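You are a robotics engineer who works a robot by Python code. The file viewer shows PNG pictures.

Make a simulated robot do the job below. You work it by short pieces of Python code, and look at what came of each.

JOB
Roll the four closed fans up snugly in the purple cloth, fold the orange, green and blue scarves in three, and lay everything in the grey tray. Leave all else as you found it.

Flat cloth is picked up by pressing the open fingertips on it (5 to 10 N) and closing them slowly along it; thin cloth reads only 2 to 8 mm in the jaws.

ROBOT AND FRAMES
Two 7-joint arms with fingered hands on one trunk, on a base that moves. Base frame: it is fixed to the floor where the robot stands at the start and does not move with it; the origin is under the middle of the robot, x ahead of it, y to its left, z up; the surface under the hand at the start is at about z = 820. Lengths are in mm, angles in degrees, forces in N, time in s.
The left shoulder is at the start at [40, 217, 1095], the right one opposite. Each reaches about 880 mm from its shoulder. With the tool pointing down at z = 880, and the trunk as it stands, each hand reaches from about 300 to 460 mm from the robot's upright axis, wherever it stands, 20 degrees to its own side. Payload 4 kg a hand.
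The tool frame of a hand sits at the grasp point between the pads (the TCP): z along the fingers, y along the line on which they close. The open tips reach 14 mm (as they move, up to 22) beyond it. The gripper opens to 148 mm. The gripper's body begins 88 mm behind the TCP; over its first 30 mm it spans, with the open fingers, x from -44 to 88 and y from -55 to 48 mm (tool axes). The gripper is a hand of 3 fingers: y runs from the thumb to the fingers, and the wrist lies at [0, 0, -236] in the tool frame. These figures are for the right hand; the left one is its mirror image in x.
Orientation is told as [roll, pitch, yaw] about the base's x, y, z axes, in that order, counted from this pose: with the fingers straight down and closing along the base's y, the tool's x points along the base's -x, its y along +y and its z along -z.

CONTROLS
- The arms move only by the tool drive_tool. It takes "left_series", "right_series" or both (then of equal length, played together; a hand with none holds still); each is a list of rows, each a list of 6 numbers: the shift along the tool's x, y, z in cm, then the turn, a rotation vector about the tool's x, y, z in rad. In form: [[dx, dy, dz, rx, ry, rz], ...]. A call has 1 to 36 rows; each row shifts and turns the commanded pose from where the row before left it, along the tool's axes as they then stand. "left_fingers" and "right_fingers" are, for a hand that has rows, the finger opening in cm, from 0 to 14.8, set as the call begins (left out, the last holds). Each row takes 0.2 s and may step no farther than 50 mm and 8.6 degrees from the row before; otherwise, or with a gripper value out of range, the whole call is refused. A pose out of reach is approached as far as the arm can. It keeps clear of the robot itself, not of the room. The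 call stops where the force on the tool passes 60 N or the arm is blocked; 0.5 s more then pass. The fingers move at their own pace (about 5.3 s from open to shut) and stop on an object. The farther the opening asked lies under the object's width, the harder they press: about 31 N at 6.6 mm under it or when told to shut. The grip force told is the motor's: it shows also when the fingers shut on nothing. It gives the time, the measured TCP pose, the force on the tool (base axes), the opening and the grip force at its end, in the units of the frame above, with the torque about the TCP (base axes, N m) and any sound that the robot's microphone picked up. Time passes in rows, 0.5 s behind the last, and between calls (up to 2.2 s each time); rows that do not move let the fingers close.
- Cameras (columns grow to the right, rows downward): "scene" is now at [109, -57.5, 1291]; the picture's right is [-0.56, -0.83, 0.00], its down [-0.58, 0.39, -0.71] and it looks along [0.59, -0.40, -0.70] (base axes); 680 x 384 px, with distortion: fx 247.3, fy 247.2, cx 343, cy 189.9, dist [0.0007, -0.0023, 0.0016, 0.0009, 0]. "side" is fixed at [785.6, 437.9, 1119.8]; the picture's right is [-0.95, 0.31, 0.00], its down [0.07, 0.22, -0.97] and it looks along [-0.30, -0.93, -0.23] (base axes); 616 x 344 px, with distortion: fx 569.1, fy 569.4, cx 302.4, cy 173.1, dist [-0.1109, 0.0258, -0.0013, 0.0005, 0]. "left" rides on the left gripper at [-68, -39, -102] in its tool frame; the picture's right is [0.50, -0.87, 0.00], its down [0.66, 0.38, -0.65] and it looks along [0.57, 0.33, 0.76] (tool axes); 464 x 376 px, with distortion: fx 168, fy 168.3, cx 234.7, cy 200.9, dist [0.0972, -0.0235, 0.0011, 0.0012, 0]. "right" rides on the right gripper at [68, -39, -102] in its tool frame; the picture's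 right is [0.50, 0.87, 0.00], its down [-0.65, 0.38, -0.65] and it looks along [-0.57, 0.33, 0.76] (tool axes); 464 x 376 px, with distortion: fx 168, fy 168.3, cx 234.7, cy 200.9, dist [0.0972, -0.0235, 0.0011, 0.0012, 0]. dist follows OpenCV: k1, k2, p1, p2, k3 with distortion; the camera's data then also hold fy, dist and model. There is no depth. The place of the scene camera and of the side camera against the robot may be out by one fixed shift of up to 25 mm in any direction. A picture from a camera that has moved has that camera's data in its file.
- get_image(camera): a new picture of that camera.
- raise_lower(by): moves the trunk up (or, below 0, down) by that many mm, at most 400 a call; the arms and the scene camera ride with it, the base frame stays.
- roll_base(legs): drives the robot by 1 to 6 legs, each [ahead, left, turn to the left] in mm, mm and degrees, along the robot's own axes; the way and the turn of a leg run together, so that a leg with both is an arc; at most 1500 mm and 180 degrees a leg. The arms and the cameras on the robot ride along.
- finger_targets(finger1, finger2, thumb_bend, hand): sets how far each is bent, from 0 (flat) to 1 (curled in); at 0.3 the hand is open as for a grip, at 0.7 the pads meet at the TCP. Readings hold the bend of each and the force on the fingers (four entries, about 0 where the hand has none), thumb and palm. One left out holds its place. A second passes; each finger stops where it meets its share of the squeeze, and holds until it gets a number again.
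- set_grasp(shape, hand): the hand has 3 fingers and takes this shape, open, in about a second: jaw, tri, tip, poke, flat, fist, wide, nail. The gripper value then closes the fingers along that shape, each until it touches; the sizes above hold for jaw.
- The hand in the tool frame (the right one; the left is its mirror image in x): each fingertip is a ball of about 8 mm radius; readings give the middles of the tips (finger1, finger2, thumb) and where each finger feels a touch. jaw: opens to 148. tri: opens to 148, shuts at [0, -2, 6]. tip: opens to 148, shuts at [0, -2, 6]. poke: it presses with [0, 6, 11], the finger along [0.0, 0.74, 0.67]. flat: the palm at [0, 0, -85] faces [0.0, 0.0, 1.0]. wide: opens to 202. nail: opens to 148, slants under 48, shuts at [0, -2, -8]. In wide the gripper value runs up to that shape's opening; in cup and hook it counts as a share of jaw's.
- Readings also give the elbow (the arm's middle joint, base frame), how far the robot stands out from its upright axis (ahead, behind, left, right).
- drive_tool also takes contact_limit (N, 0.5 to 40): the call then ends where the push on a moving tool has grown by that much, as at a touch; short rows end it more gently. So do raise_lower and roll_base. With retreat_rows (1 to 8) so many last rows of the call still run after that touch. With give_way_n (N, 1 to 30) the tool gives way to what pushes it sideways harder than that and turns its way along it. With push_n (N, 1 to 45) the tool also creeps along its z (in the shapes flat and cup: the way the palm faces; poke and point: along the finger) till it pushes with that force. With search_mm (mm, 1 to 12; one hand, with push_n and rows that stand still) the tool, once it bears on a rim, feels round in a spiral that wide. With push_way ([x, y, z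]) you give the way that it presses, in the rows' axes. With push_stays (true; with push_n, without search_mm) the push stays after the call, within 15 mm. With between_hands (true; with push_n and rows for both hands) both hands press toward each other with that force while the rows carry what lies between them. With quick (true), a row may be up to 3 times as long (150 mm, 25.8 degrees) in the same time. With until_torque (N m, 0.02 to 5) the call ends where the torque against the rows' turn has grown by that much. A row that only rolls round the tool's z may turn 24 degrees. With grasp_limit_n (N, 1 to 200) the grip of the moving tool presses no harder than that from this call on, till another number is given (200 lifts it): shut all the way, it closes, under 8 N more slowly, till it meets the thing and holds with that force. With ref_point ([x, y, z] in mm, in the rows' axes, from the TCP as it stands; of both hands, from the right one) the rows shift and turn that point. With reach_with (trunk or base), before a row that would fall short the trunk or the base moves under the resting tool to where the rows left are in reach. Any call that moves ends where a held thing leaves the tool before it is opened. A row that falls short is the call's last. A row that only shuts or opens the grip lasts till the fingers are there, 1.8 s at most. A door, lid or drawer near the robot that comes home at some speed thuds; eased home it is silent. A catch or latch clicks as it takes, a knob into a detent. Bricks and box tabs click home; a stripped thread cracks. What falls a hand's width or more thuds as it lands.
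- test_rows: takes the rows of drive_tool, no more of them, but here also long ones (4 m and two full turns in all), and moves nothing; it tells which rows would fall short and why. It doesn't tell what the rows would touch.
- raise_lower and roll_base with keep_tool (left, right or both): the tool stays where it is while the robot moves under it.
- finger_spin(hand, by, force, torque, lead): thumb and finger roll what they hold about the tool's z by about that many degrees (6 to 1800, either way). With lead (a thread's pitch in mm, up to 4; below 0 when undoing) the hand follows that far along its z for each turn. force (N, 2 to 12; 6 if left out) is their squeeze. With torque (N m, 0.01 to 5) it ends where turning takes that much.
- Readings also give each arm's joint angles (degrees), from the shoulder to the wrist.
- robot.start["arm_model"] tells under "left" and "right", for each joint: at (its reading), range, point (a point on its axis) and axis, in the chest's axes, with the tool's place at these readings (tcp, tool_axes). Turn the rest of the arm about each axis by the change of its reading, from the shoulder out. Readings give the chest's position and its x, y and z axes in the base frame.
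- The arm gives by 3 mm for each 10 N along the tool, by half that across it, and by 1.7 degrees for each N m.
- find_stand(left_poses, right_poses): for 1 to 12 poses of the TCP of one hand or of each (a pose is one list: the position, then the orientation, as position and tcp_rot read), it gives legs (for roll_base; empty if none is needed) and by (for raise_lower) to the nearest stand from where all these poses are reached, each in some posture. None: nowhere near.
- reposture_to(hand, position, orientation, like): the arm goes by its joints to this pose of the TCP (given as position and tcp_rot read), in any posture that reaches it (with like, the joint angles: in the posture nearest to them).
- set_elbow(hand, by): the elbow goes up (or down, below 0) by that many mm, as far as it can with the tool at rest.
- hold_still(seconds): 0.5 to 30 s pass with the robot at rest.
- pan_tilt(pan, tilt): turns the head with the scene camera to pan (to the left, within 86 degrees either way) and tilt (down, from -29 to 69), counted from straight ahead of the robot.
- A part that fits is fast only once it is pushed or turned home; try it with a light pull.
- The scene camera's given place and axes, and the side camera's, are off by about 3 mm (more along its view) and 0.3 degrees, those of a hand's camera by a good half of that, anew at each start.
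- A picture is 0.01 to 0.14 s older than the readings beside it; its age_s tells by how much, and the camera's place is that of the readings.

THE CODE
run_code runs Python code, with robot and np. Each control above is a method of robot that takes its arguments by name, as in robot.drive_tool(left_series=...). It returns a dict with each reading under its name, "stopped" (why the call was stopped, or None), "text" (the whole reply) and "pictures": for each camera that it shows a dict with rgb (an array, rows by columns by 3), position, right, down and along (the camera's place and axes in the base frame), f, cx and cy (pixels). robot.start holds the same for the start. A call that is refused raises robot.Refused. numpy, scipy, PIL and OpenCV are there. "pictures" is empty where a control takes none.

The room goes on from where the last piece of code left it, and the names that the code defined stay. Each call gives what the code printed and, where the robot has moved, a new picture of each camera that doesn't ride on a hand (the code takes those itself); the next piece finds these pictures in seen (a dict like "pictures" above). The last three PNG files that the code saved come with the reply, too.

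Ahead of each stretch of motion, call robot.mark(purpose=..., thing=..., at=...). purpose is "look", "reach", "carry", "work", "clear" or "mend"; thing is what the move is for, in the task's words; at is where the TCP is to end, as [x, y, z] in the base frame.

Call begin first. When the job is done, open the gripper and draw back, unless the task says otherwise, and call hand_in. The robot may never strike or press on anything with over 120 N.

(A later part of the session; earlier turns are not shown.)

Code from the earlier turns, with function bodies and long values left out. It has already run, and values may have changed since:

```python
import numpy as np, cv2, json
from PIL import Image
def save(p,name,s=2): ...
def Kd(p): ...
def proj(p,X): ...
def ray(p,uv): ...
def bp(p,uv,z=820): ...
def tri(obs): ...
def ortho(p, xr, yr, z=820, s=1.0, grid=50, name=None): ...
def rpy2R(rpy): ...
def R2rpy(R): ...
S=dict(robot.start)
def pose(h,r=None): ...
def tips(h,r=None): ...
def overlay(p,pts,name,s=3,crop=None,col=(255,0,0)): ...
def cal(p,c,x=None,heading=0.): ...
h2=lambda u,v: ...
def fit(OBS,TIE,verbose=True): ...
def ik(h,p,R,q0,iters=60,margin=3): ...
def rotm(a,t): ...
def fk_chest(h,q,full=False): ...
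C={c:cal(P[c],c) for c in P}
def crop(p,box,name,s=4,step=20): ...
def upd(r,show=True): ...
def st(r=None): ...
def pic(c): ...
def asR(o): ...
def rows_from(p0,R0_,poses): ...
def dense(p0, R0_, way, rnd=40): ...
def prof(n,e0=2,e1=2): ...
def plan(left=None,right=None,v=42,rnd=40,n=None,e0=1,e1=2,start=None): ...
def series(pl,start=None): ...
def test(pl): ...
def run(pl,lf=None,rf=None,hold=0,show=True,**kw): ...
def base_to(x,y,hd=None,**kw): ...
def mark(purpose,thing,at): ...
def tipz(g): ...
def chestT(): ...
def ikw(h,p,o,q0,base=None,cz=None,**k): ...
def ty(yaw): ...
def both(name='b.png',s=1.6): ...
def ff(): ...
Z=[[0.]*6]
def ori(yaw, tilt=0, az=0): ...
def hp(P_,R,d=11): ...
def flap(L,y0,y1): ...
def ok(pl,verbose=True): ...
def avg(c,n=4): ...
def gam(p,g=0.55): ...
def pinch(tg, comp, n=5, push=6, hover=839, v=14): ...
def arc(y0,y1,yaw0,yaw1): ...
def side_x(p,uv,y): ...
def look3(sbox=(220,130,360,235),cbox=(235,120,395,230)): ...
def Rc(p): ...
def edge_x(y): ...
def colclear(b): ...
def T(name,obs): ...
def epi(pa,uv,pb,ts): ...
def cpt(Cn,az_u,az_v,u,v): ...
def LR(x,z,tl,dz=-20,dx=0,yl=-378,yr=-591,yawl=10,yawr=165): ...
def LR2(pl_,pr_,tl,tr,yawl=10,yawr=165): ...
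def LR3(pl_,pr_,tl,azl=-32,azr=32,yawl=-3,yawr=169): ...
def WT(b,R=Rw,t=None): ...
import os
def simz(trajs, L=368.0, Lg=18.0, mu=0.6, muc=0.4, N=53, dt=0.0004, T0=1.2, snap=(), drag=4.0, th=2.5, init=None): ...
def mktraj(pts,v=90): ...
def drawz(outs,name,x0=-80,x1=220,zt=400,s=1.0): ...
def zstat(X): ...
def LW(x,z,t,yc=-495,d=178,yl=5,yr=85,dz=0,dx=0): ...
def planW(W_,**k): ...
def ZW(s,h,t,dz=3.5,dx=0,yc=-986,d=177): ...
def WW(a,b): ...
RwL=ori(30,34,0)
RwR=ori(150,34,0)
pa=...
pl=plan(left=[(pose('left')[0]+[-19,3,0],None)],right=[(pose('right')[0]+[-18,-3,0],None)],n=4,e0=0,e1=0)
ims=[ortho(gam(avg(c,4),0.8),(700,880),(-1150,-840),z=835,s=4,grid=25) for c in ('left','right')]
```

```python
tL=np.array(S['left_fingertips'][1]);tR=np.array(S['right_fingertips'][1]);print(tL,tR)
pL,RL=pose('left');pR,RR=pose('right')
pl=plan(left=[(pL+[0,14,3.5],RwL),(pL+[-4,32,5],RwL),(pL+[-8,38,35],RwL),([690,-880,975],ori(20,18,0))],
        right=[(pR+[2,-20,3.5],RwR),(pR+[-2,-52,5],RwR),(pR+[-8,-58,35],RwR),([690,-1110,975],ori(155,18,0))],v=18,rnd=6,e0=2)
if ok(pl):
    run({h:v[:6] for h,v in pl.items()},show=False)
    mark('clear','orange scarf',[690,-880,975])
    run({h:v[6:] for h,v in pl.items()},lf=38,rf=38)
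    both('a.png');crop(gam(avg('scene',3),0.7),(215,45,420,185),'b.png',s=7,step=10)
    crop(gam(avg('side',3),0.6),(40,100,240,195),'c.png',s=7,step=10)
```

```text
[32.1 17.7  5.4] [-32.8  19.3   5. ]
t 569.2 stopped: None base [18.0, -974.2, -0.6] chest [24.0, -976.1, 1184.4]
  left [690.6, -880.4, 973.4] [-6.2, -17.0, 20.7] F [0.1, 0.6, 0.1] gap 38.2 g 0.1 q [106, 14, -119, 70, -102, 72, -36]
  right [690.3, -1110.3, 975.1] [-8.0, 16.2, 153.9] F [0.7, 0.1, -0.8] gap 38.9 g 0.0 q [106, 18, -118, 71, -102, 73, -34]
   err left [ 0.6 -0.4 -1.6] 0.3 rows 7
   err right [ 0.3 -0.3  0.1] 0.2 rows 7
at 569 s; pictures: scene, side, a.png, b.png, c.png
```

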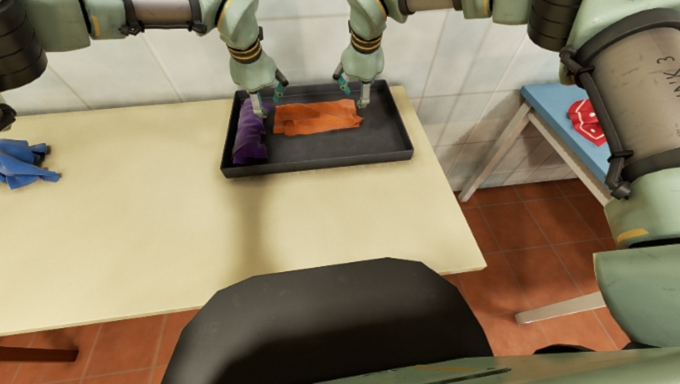

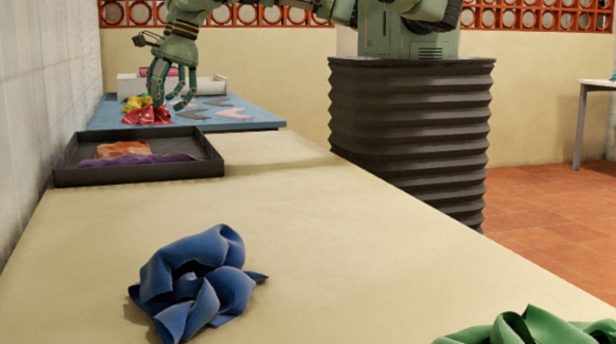

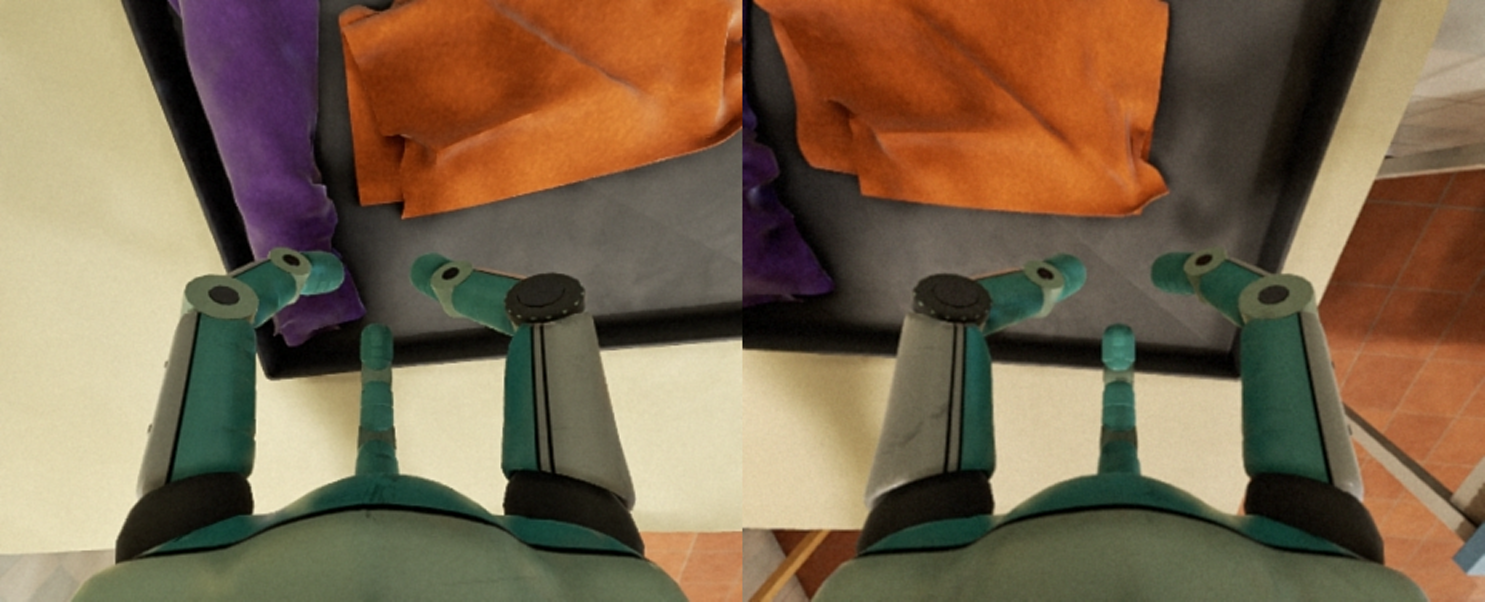

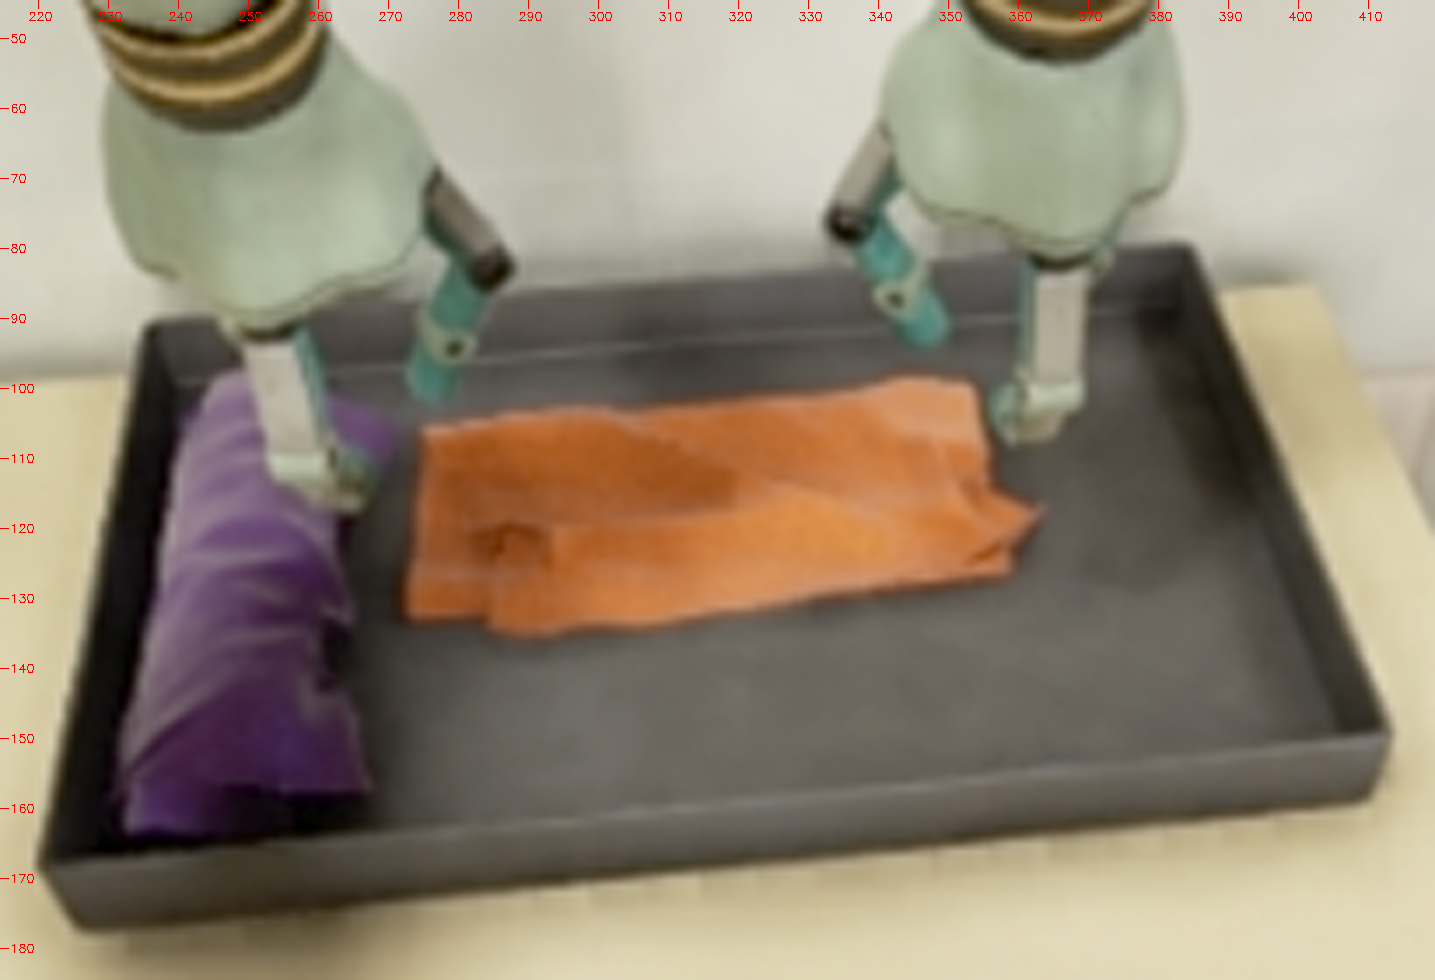

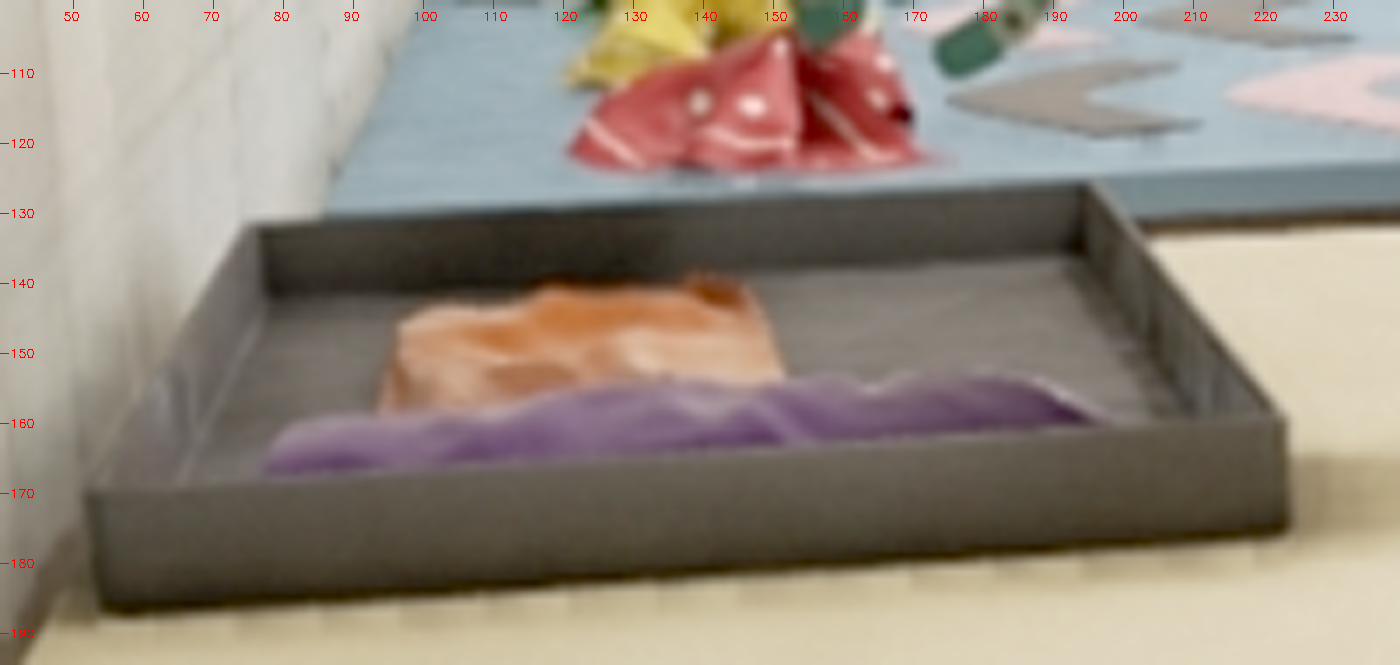

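```python
ims=[ortho(gam(avg(c,4),0.8),(690,890),(-1170,-830),z=834,s=3,grid=25) for c in ('left','right','scene')]
Image.fromarray(np.vstack([np.hstack(ims[:2]),np.hstack([ims[2],ims[2]*0])])).save('c.png')
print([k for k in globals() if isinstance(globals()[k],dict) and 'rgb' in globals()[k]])
print(robot.start['pictures'].keys())
```

```text
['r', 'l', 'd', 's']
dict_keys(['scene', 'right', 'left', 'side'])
at 569 s; pictures: none, as the robot has not moved
```

```python
print(os.getcwd(), [ (f,os.path.getmtime(f)) for f in ('a.png','b.png','c.png')])
Image.fromarray(np.vstack([np.hstack(ims[:2]),np.hstack([ims[2],ims[2]*0])])).save('d.png')
```

```text
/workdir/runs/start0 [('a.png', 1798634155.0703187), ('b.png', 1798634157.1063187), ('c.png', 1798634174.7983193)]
at 569 s; pictures: none, as the robot has not moved
```

View /workdir/runs/start0/d.png

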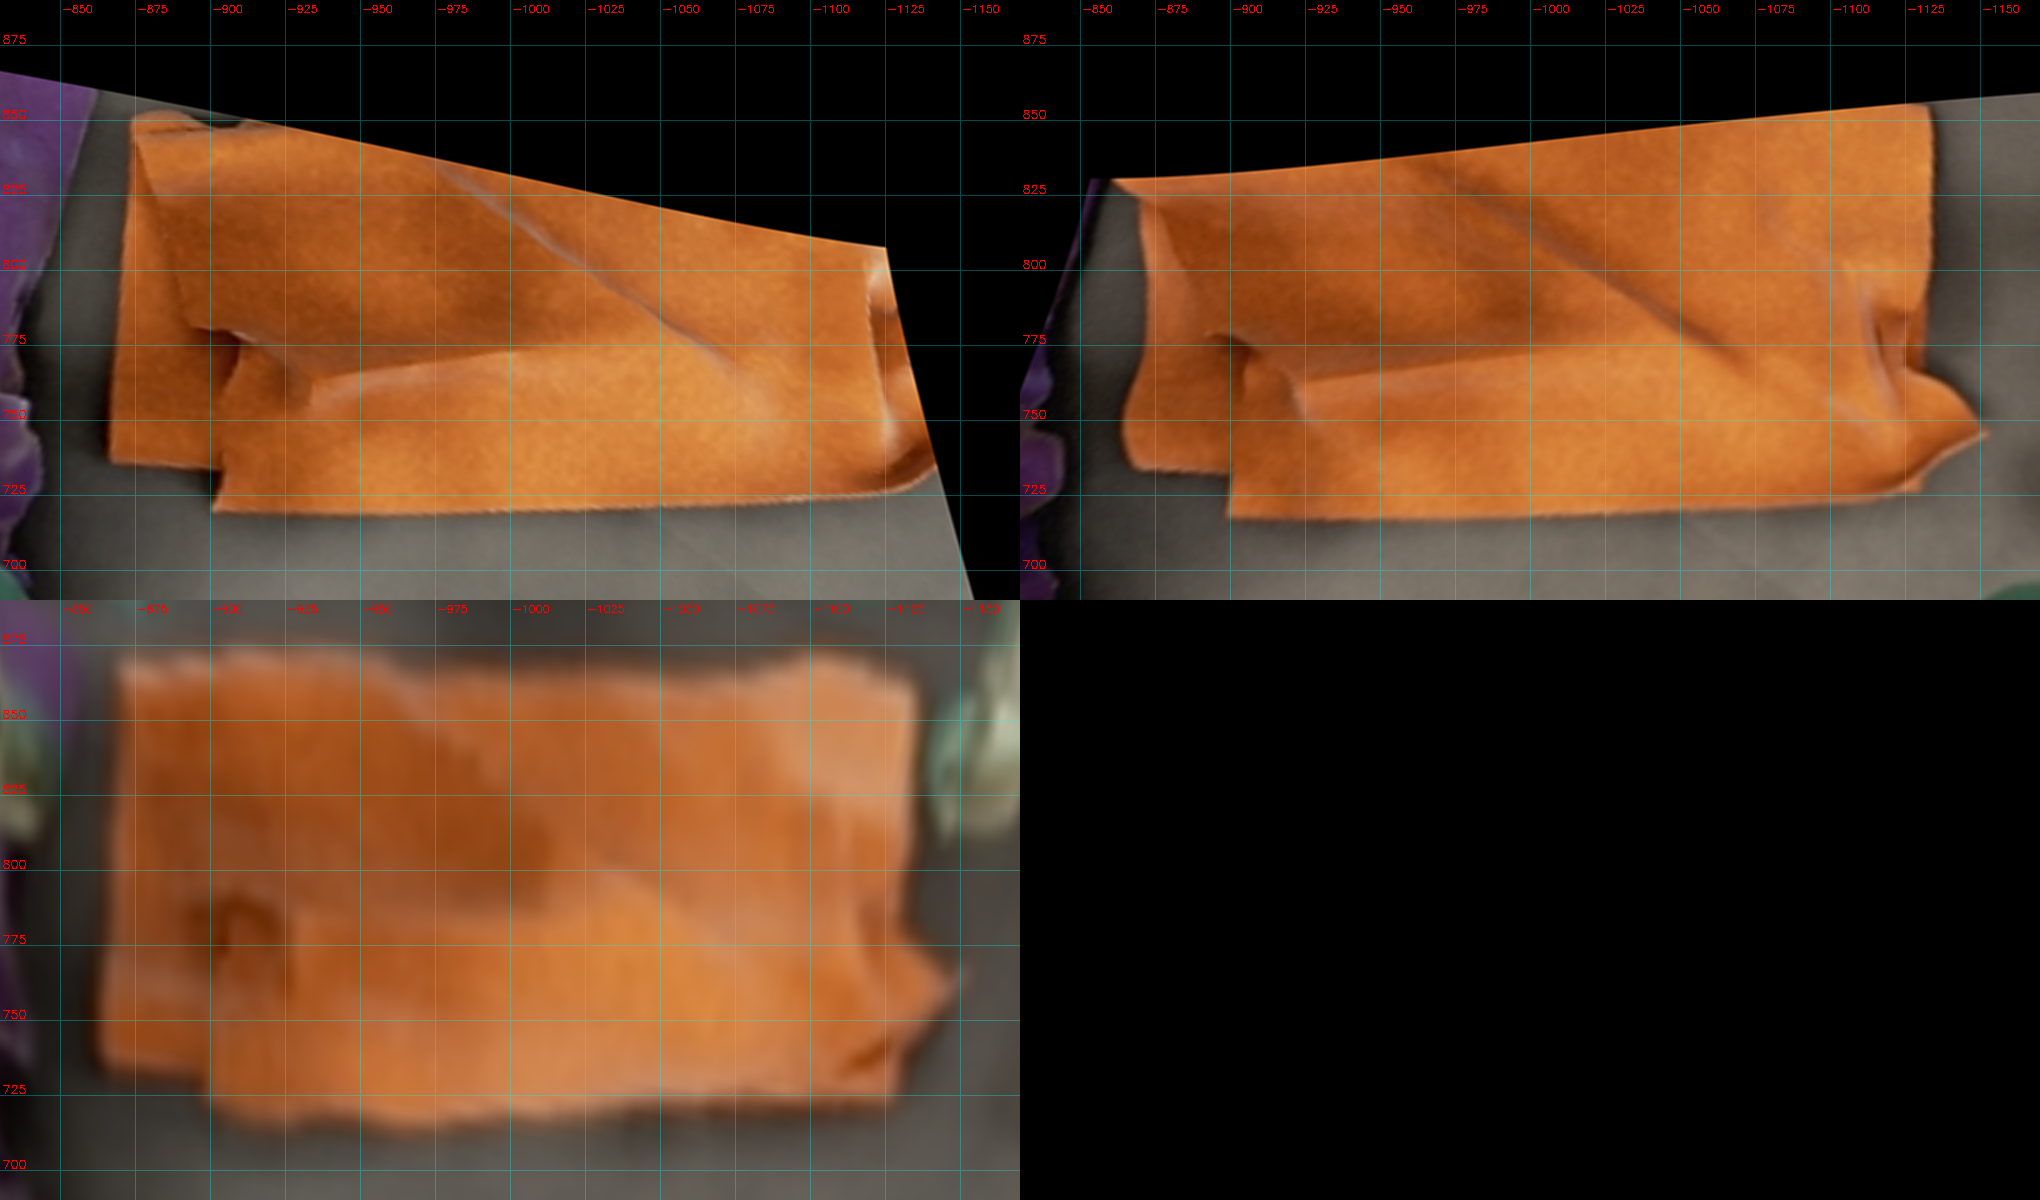

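```python
st()
RwL=ori(30,31,0);tL=np.array(S['left_fingertips'][1]);print(tL)
pl=plan(left=[WT([738,-916,875],RwL,tL),WT([744,-917,837.5],RwL,tL)],v=36,rnd=15,e1=3)
if ok(pl):
    mark('mend','orange scarf',WT([748,-889,835],RwL,tL)[0])
    run(pl,show=False)
    upd(robot.drive_tool(left_series=Z*4,push_n=4),show=False);print(tips('left').round(1)[1],S['left_ft_force'])
    run(plan(left=[(pose('left')[0]+[3,29,0],None)],n=5,e0=0,e1=0),push_n=3);print(tips('left').round(1)[1])
    pL,RL=pose('left')
    pl=plan(left=[(pL+[0,0,25],RL),([690,-885,975],ori(20,18,0))],v=34,rnd=10)
    if ok(pl):
        mark('clear','orange scarf',[690,-885,975]);run(pl)
        ims=[ortho(gam(avg(c,4),0.8),(690,890),(-1170,-830),z=834,s=2.4,grid=25) for c in ('left','right','scene')]
        Image.fromarray(np.vstack([np.hstack(ims[:2]),np.hstack([ims[2],ims[2]*0])])).save('c.png')
```

```text
t 569.2 stopped: None base [18.0, -974.2, -0.6] chest [24.0, -976.1, 1184.4]
  left [690.6, -880.4, 973.4] [-6.2, -17.0, 20.7] F [0.1, 0.6, 0.1] gap 38.2 g 0.1 q [106, 14, -119, 70, -102, 72, -36]
  right [690.3, -1110.3, 975.1] [-8.0, 16.2, 153.9] F [0.7, 0.1, -0.8] gap 38.9 g 0.0 q [106, 18, -118, 71, -102, 73, -34]
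[23.7 14.4  5.8]
[ 749.9 -917.4  835.6] [-1.0, 0.3, 2.3]
t 574.1 stopped: None base [18.0, -974.3, -0.6] chest [23.5, -976.7, 1184.4]
  left [771.7, -889.2, 853.6] [-16.7, -26.5, 33.9] F [0.0, -1.5, 3.5] gap 38.3 g 0.1 q [88, 7, -119, 48, -113, 53, -20]
  right [690.1, -1110.9, 975.1] [-8.0, 16.2, 153.9] F [0.4, 0.3, -0.6] gap 38.9 g 0.0 q [106, 18, -118, 70, -102, 73, -34]
   err left [-0.6 -0.6  0.5] 0.1 rows 5
[ 751.9 -890.   834.8]
t 576.0 stopped: None base [18.0, -974.2, -0.6] chest [23.9, -976.0, 1184.4]
  left [688.5, -884.1, 973.0] [-6.4, -16.8, 21.2] F [0.5, 0.2, -0.7] gap 37.6 g 0.2 q [106, 14, -118, 70, -102, 73, -35]
  right [690.4, -1110.2, 974.9] [-8.0, 16.2, 153.9] F [0.4, 0.3, -0.6] gap 38.9 g 0.2 q [106, 18, -118, 70, -102, 73, -34]
   err left [-1.5  0.9 -2. ] 0.3 rows 6
at 576 s; pictures: scene, side, c.png
```

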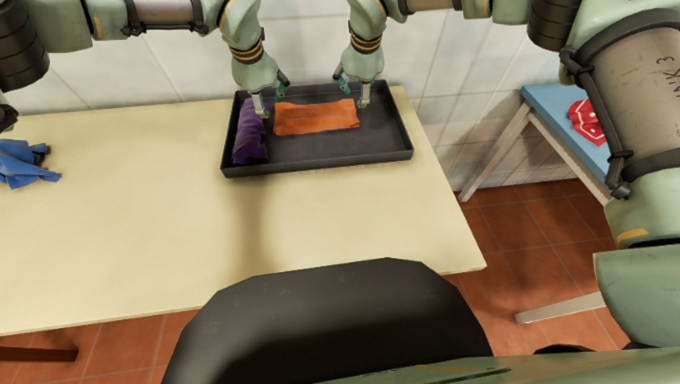

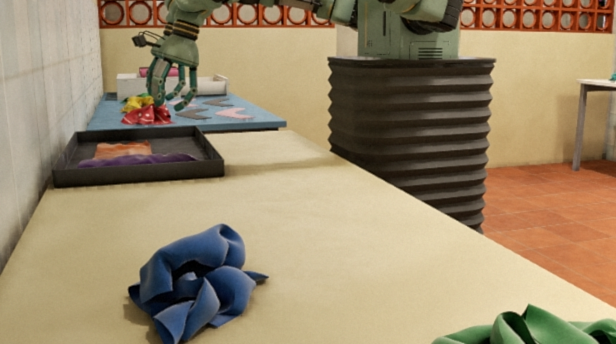

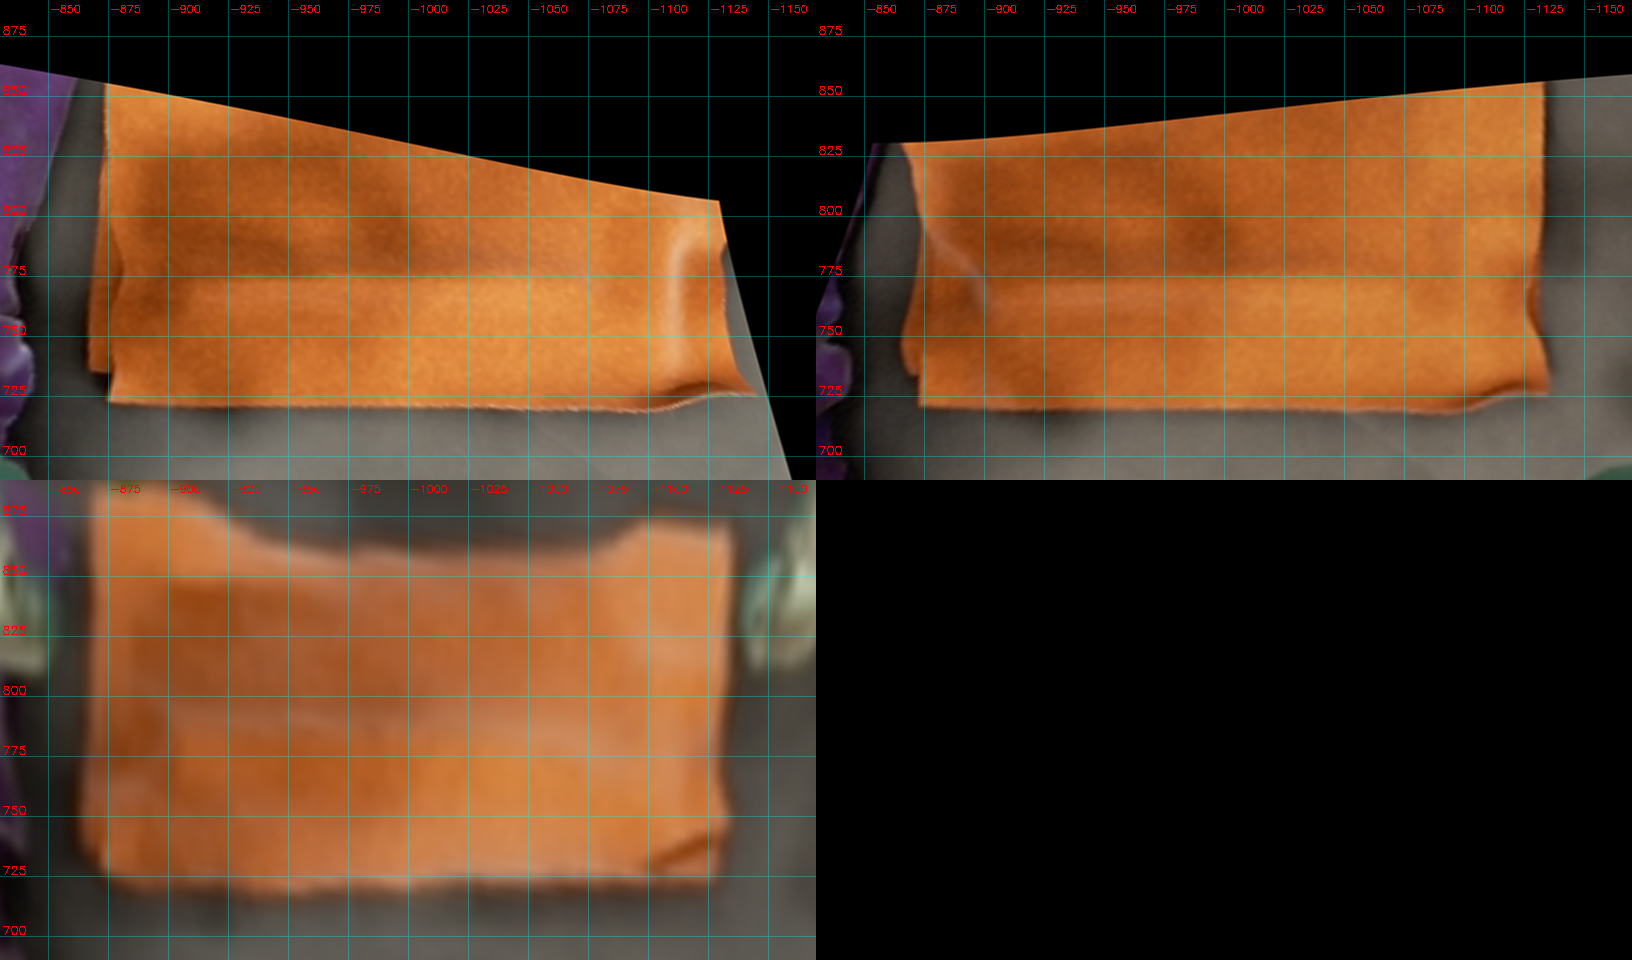

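```python
mark('reach','green scarf',[360,50,840])
base_to(-40,40,0)
avg('scene',6);avg('side',6);both('a.png',2)
save(gam(C['scene'],0.7),'b.png',2);save(gam(C['side'],0.7),'c.png',2)
```

```text
t 581.2 stopped: None base [-44.2, 31.9, 0.5] chest [-38.8, 37.2, 1184.4]
  left [624.5, 138.8, 973.2] [-6.5, -16.7, 22.1] F [0.1, 0.5, -0.4] gap 37.6 g 0.1 q [106, 14, -118, 70, -102, 73, -36]
  right [629.6, -87.1, 975.5] [-7.9, 16.3, 154.8] F [0.2, 0.9, -0.1] gap 38.9 g 0.1 q [106, 18, -118, 71, -102, 73, -34]
at 581 s; pictures: scene, side, a.png, b.png, c.png
```

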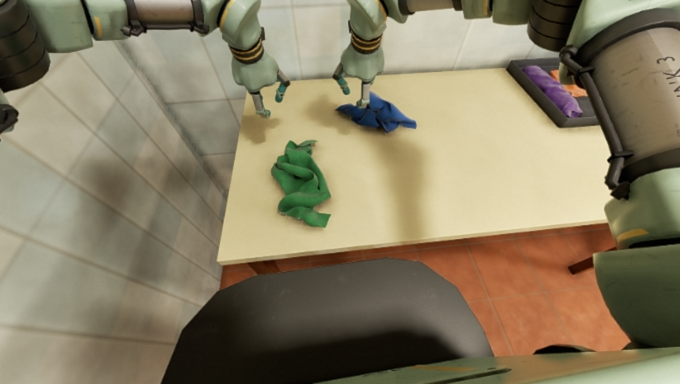

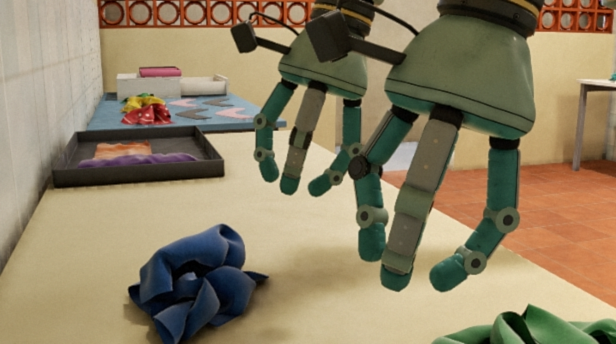

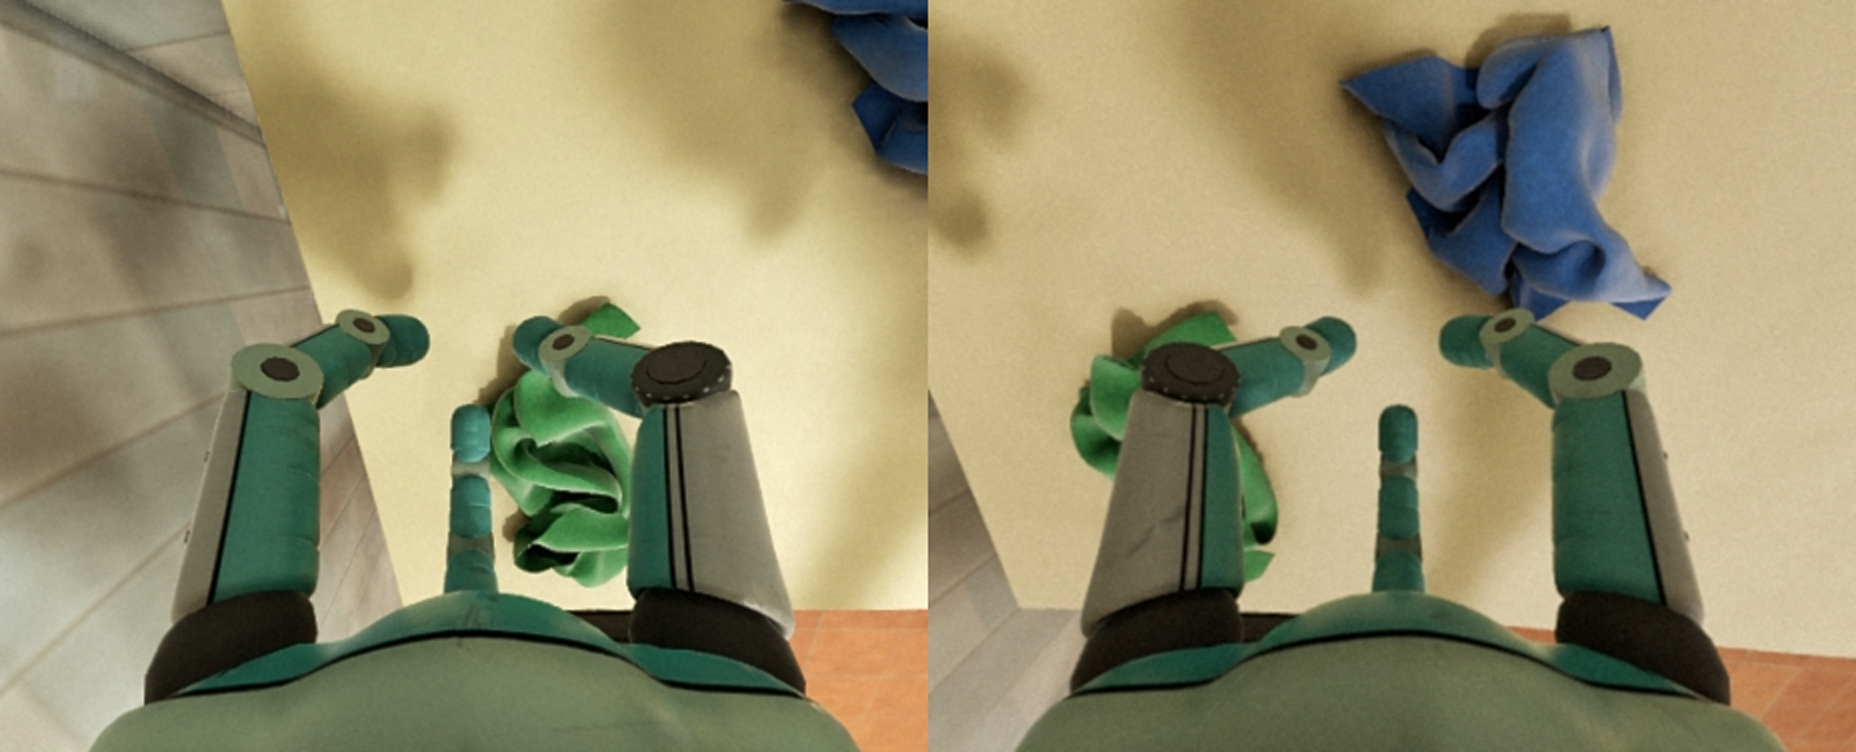

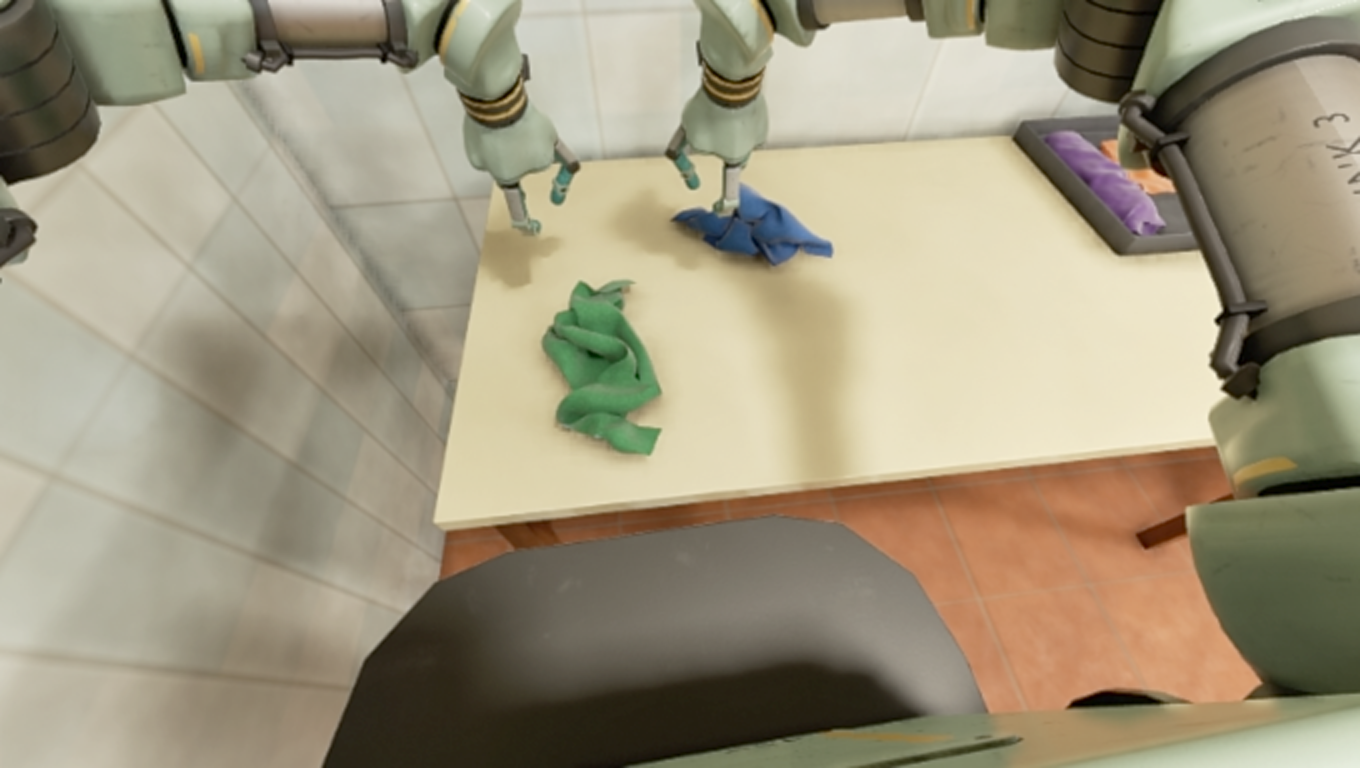

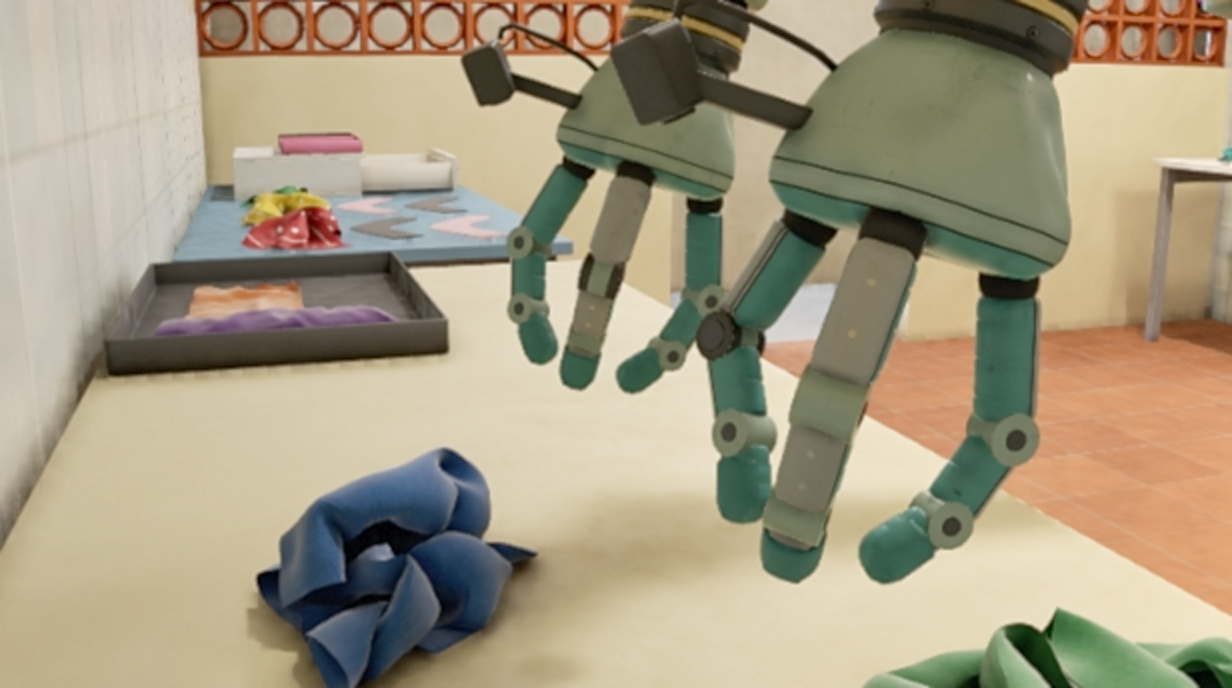

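```python
avg('left',6);avg('right',6);avg('scene',10);avg('side',8)
G0={k:dict(C[k]) for k in C}
print('wall',bp(C['scene'],[[221,280],[222,262],[227,200]],0).round(),S['left_elbow'] if 'left_elbow' in S else [k for k in S if 'elbow' in k],S['stands out'])
crop(gam(C['scene'],0.7),(260,130,345,235),'a.png',s=11,step=10)
crop(gam(C['left'],0.7),(235,140,335,305),'b.png',s=7,step=10)
crop(gam(C['side'],0.6),(420,290,616,344),'c.png',s=7,step=10)
```

```text
wall [[ 520.  620.    0.]
 [ 619.  629.    0.]
 [1033.  655.    0.]] [344.0, 318.0, 1269.0] [740.0, 280.0, 360.0, 380.0]
at 581 s; pictures: a.png, b.png, c.png
```

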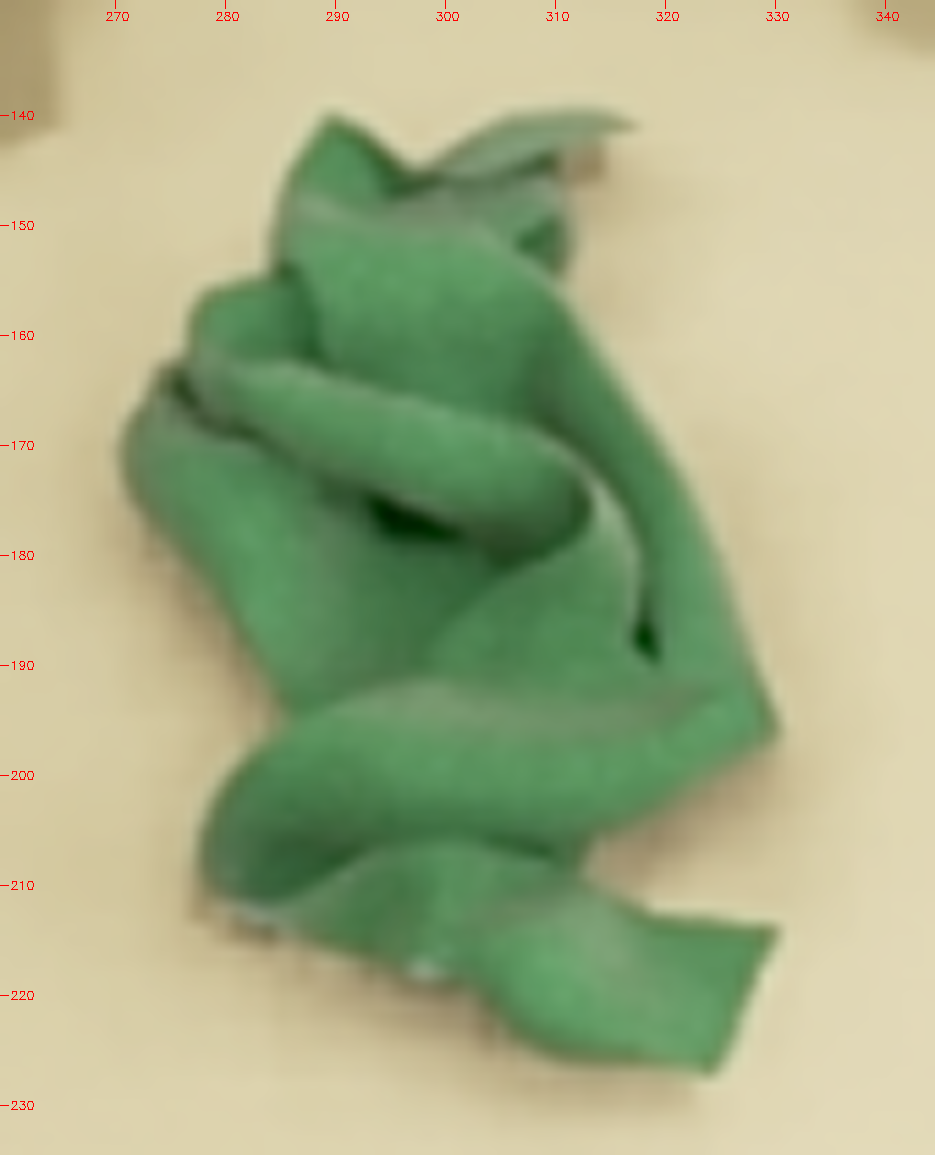

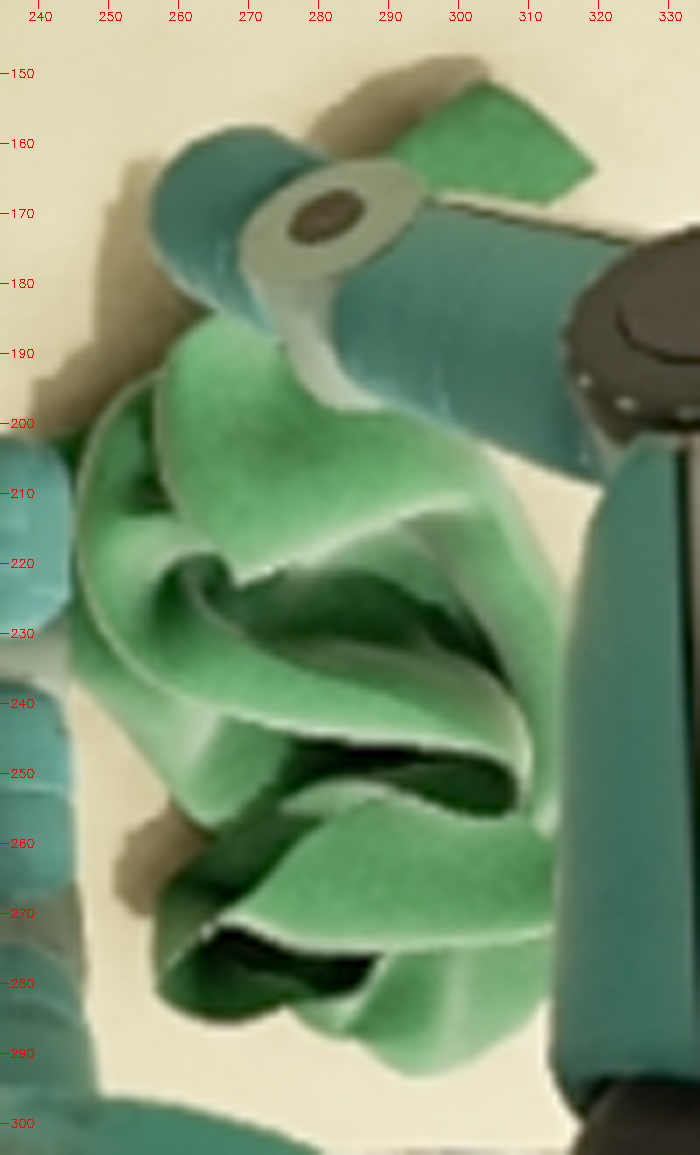

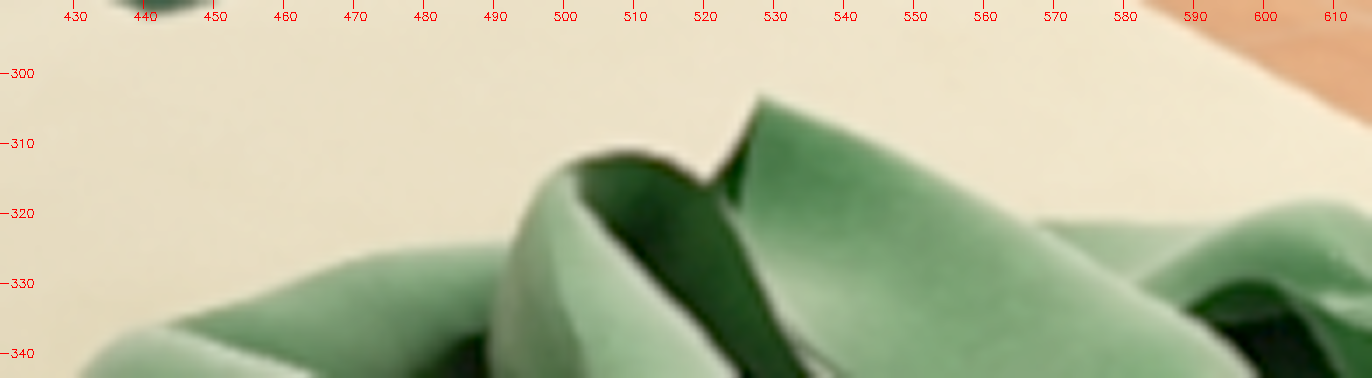

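```python
pl=plan(left=[([560,95,960],ori(10))],right=[([450,-50,950],ori(170,5,0)),([350,0,915],ori(185))],v=44,rnd=60,e1=2)
if ok(pl):
    mark('reach','green scarf',[350,25,840])
    run(pl)
    avg('left',5);avg('right',5)
    crop(gam(C['left'],0.75),(130,0,400,260),'a.png',s=4,step=20)
    crop(gam(C['right'],0.75),(60,0,330,260),'b.png',s=4,step=20)
```

```text
t 583.6 stopped: None base [-44.2, 31.5, 0.5] chest [-38.9, 34.7, 1184.4]
  left [560.1, 92.9, 959.7] [0.1, -0.1, 10.1] F [0.6, 0.7, 0.2] gap 37.6 g 0.0 q [104, 8, -118, 63, -91, 88, -58]
  right [350.0, -2.0, 915.0] [0.1, 0.1, -175.0] F [0.7, -0.6, -0.2] gap 38.9 g 0.0 q [107, 16, -117, 117, -106, 75, -19]
   err left [ 0.1 -2.1 -0.3] 0.2 rows 9
   err right [-0. -2.  0.] 0.1 rows 9
at 584 s; pictures: scene, side, a.png, b.png
```

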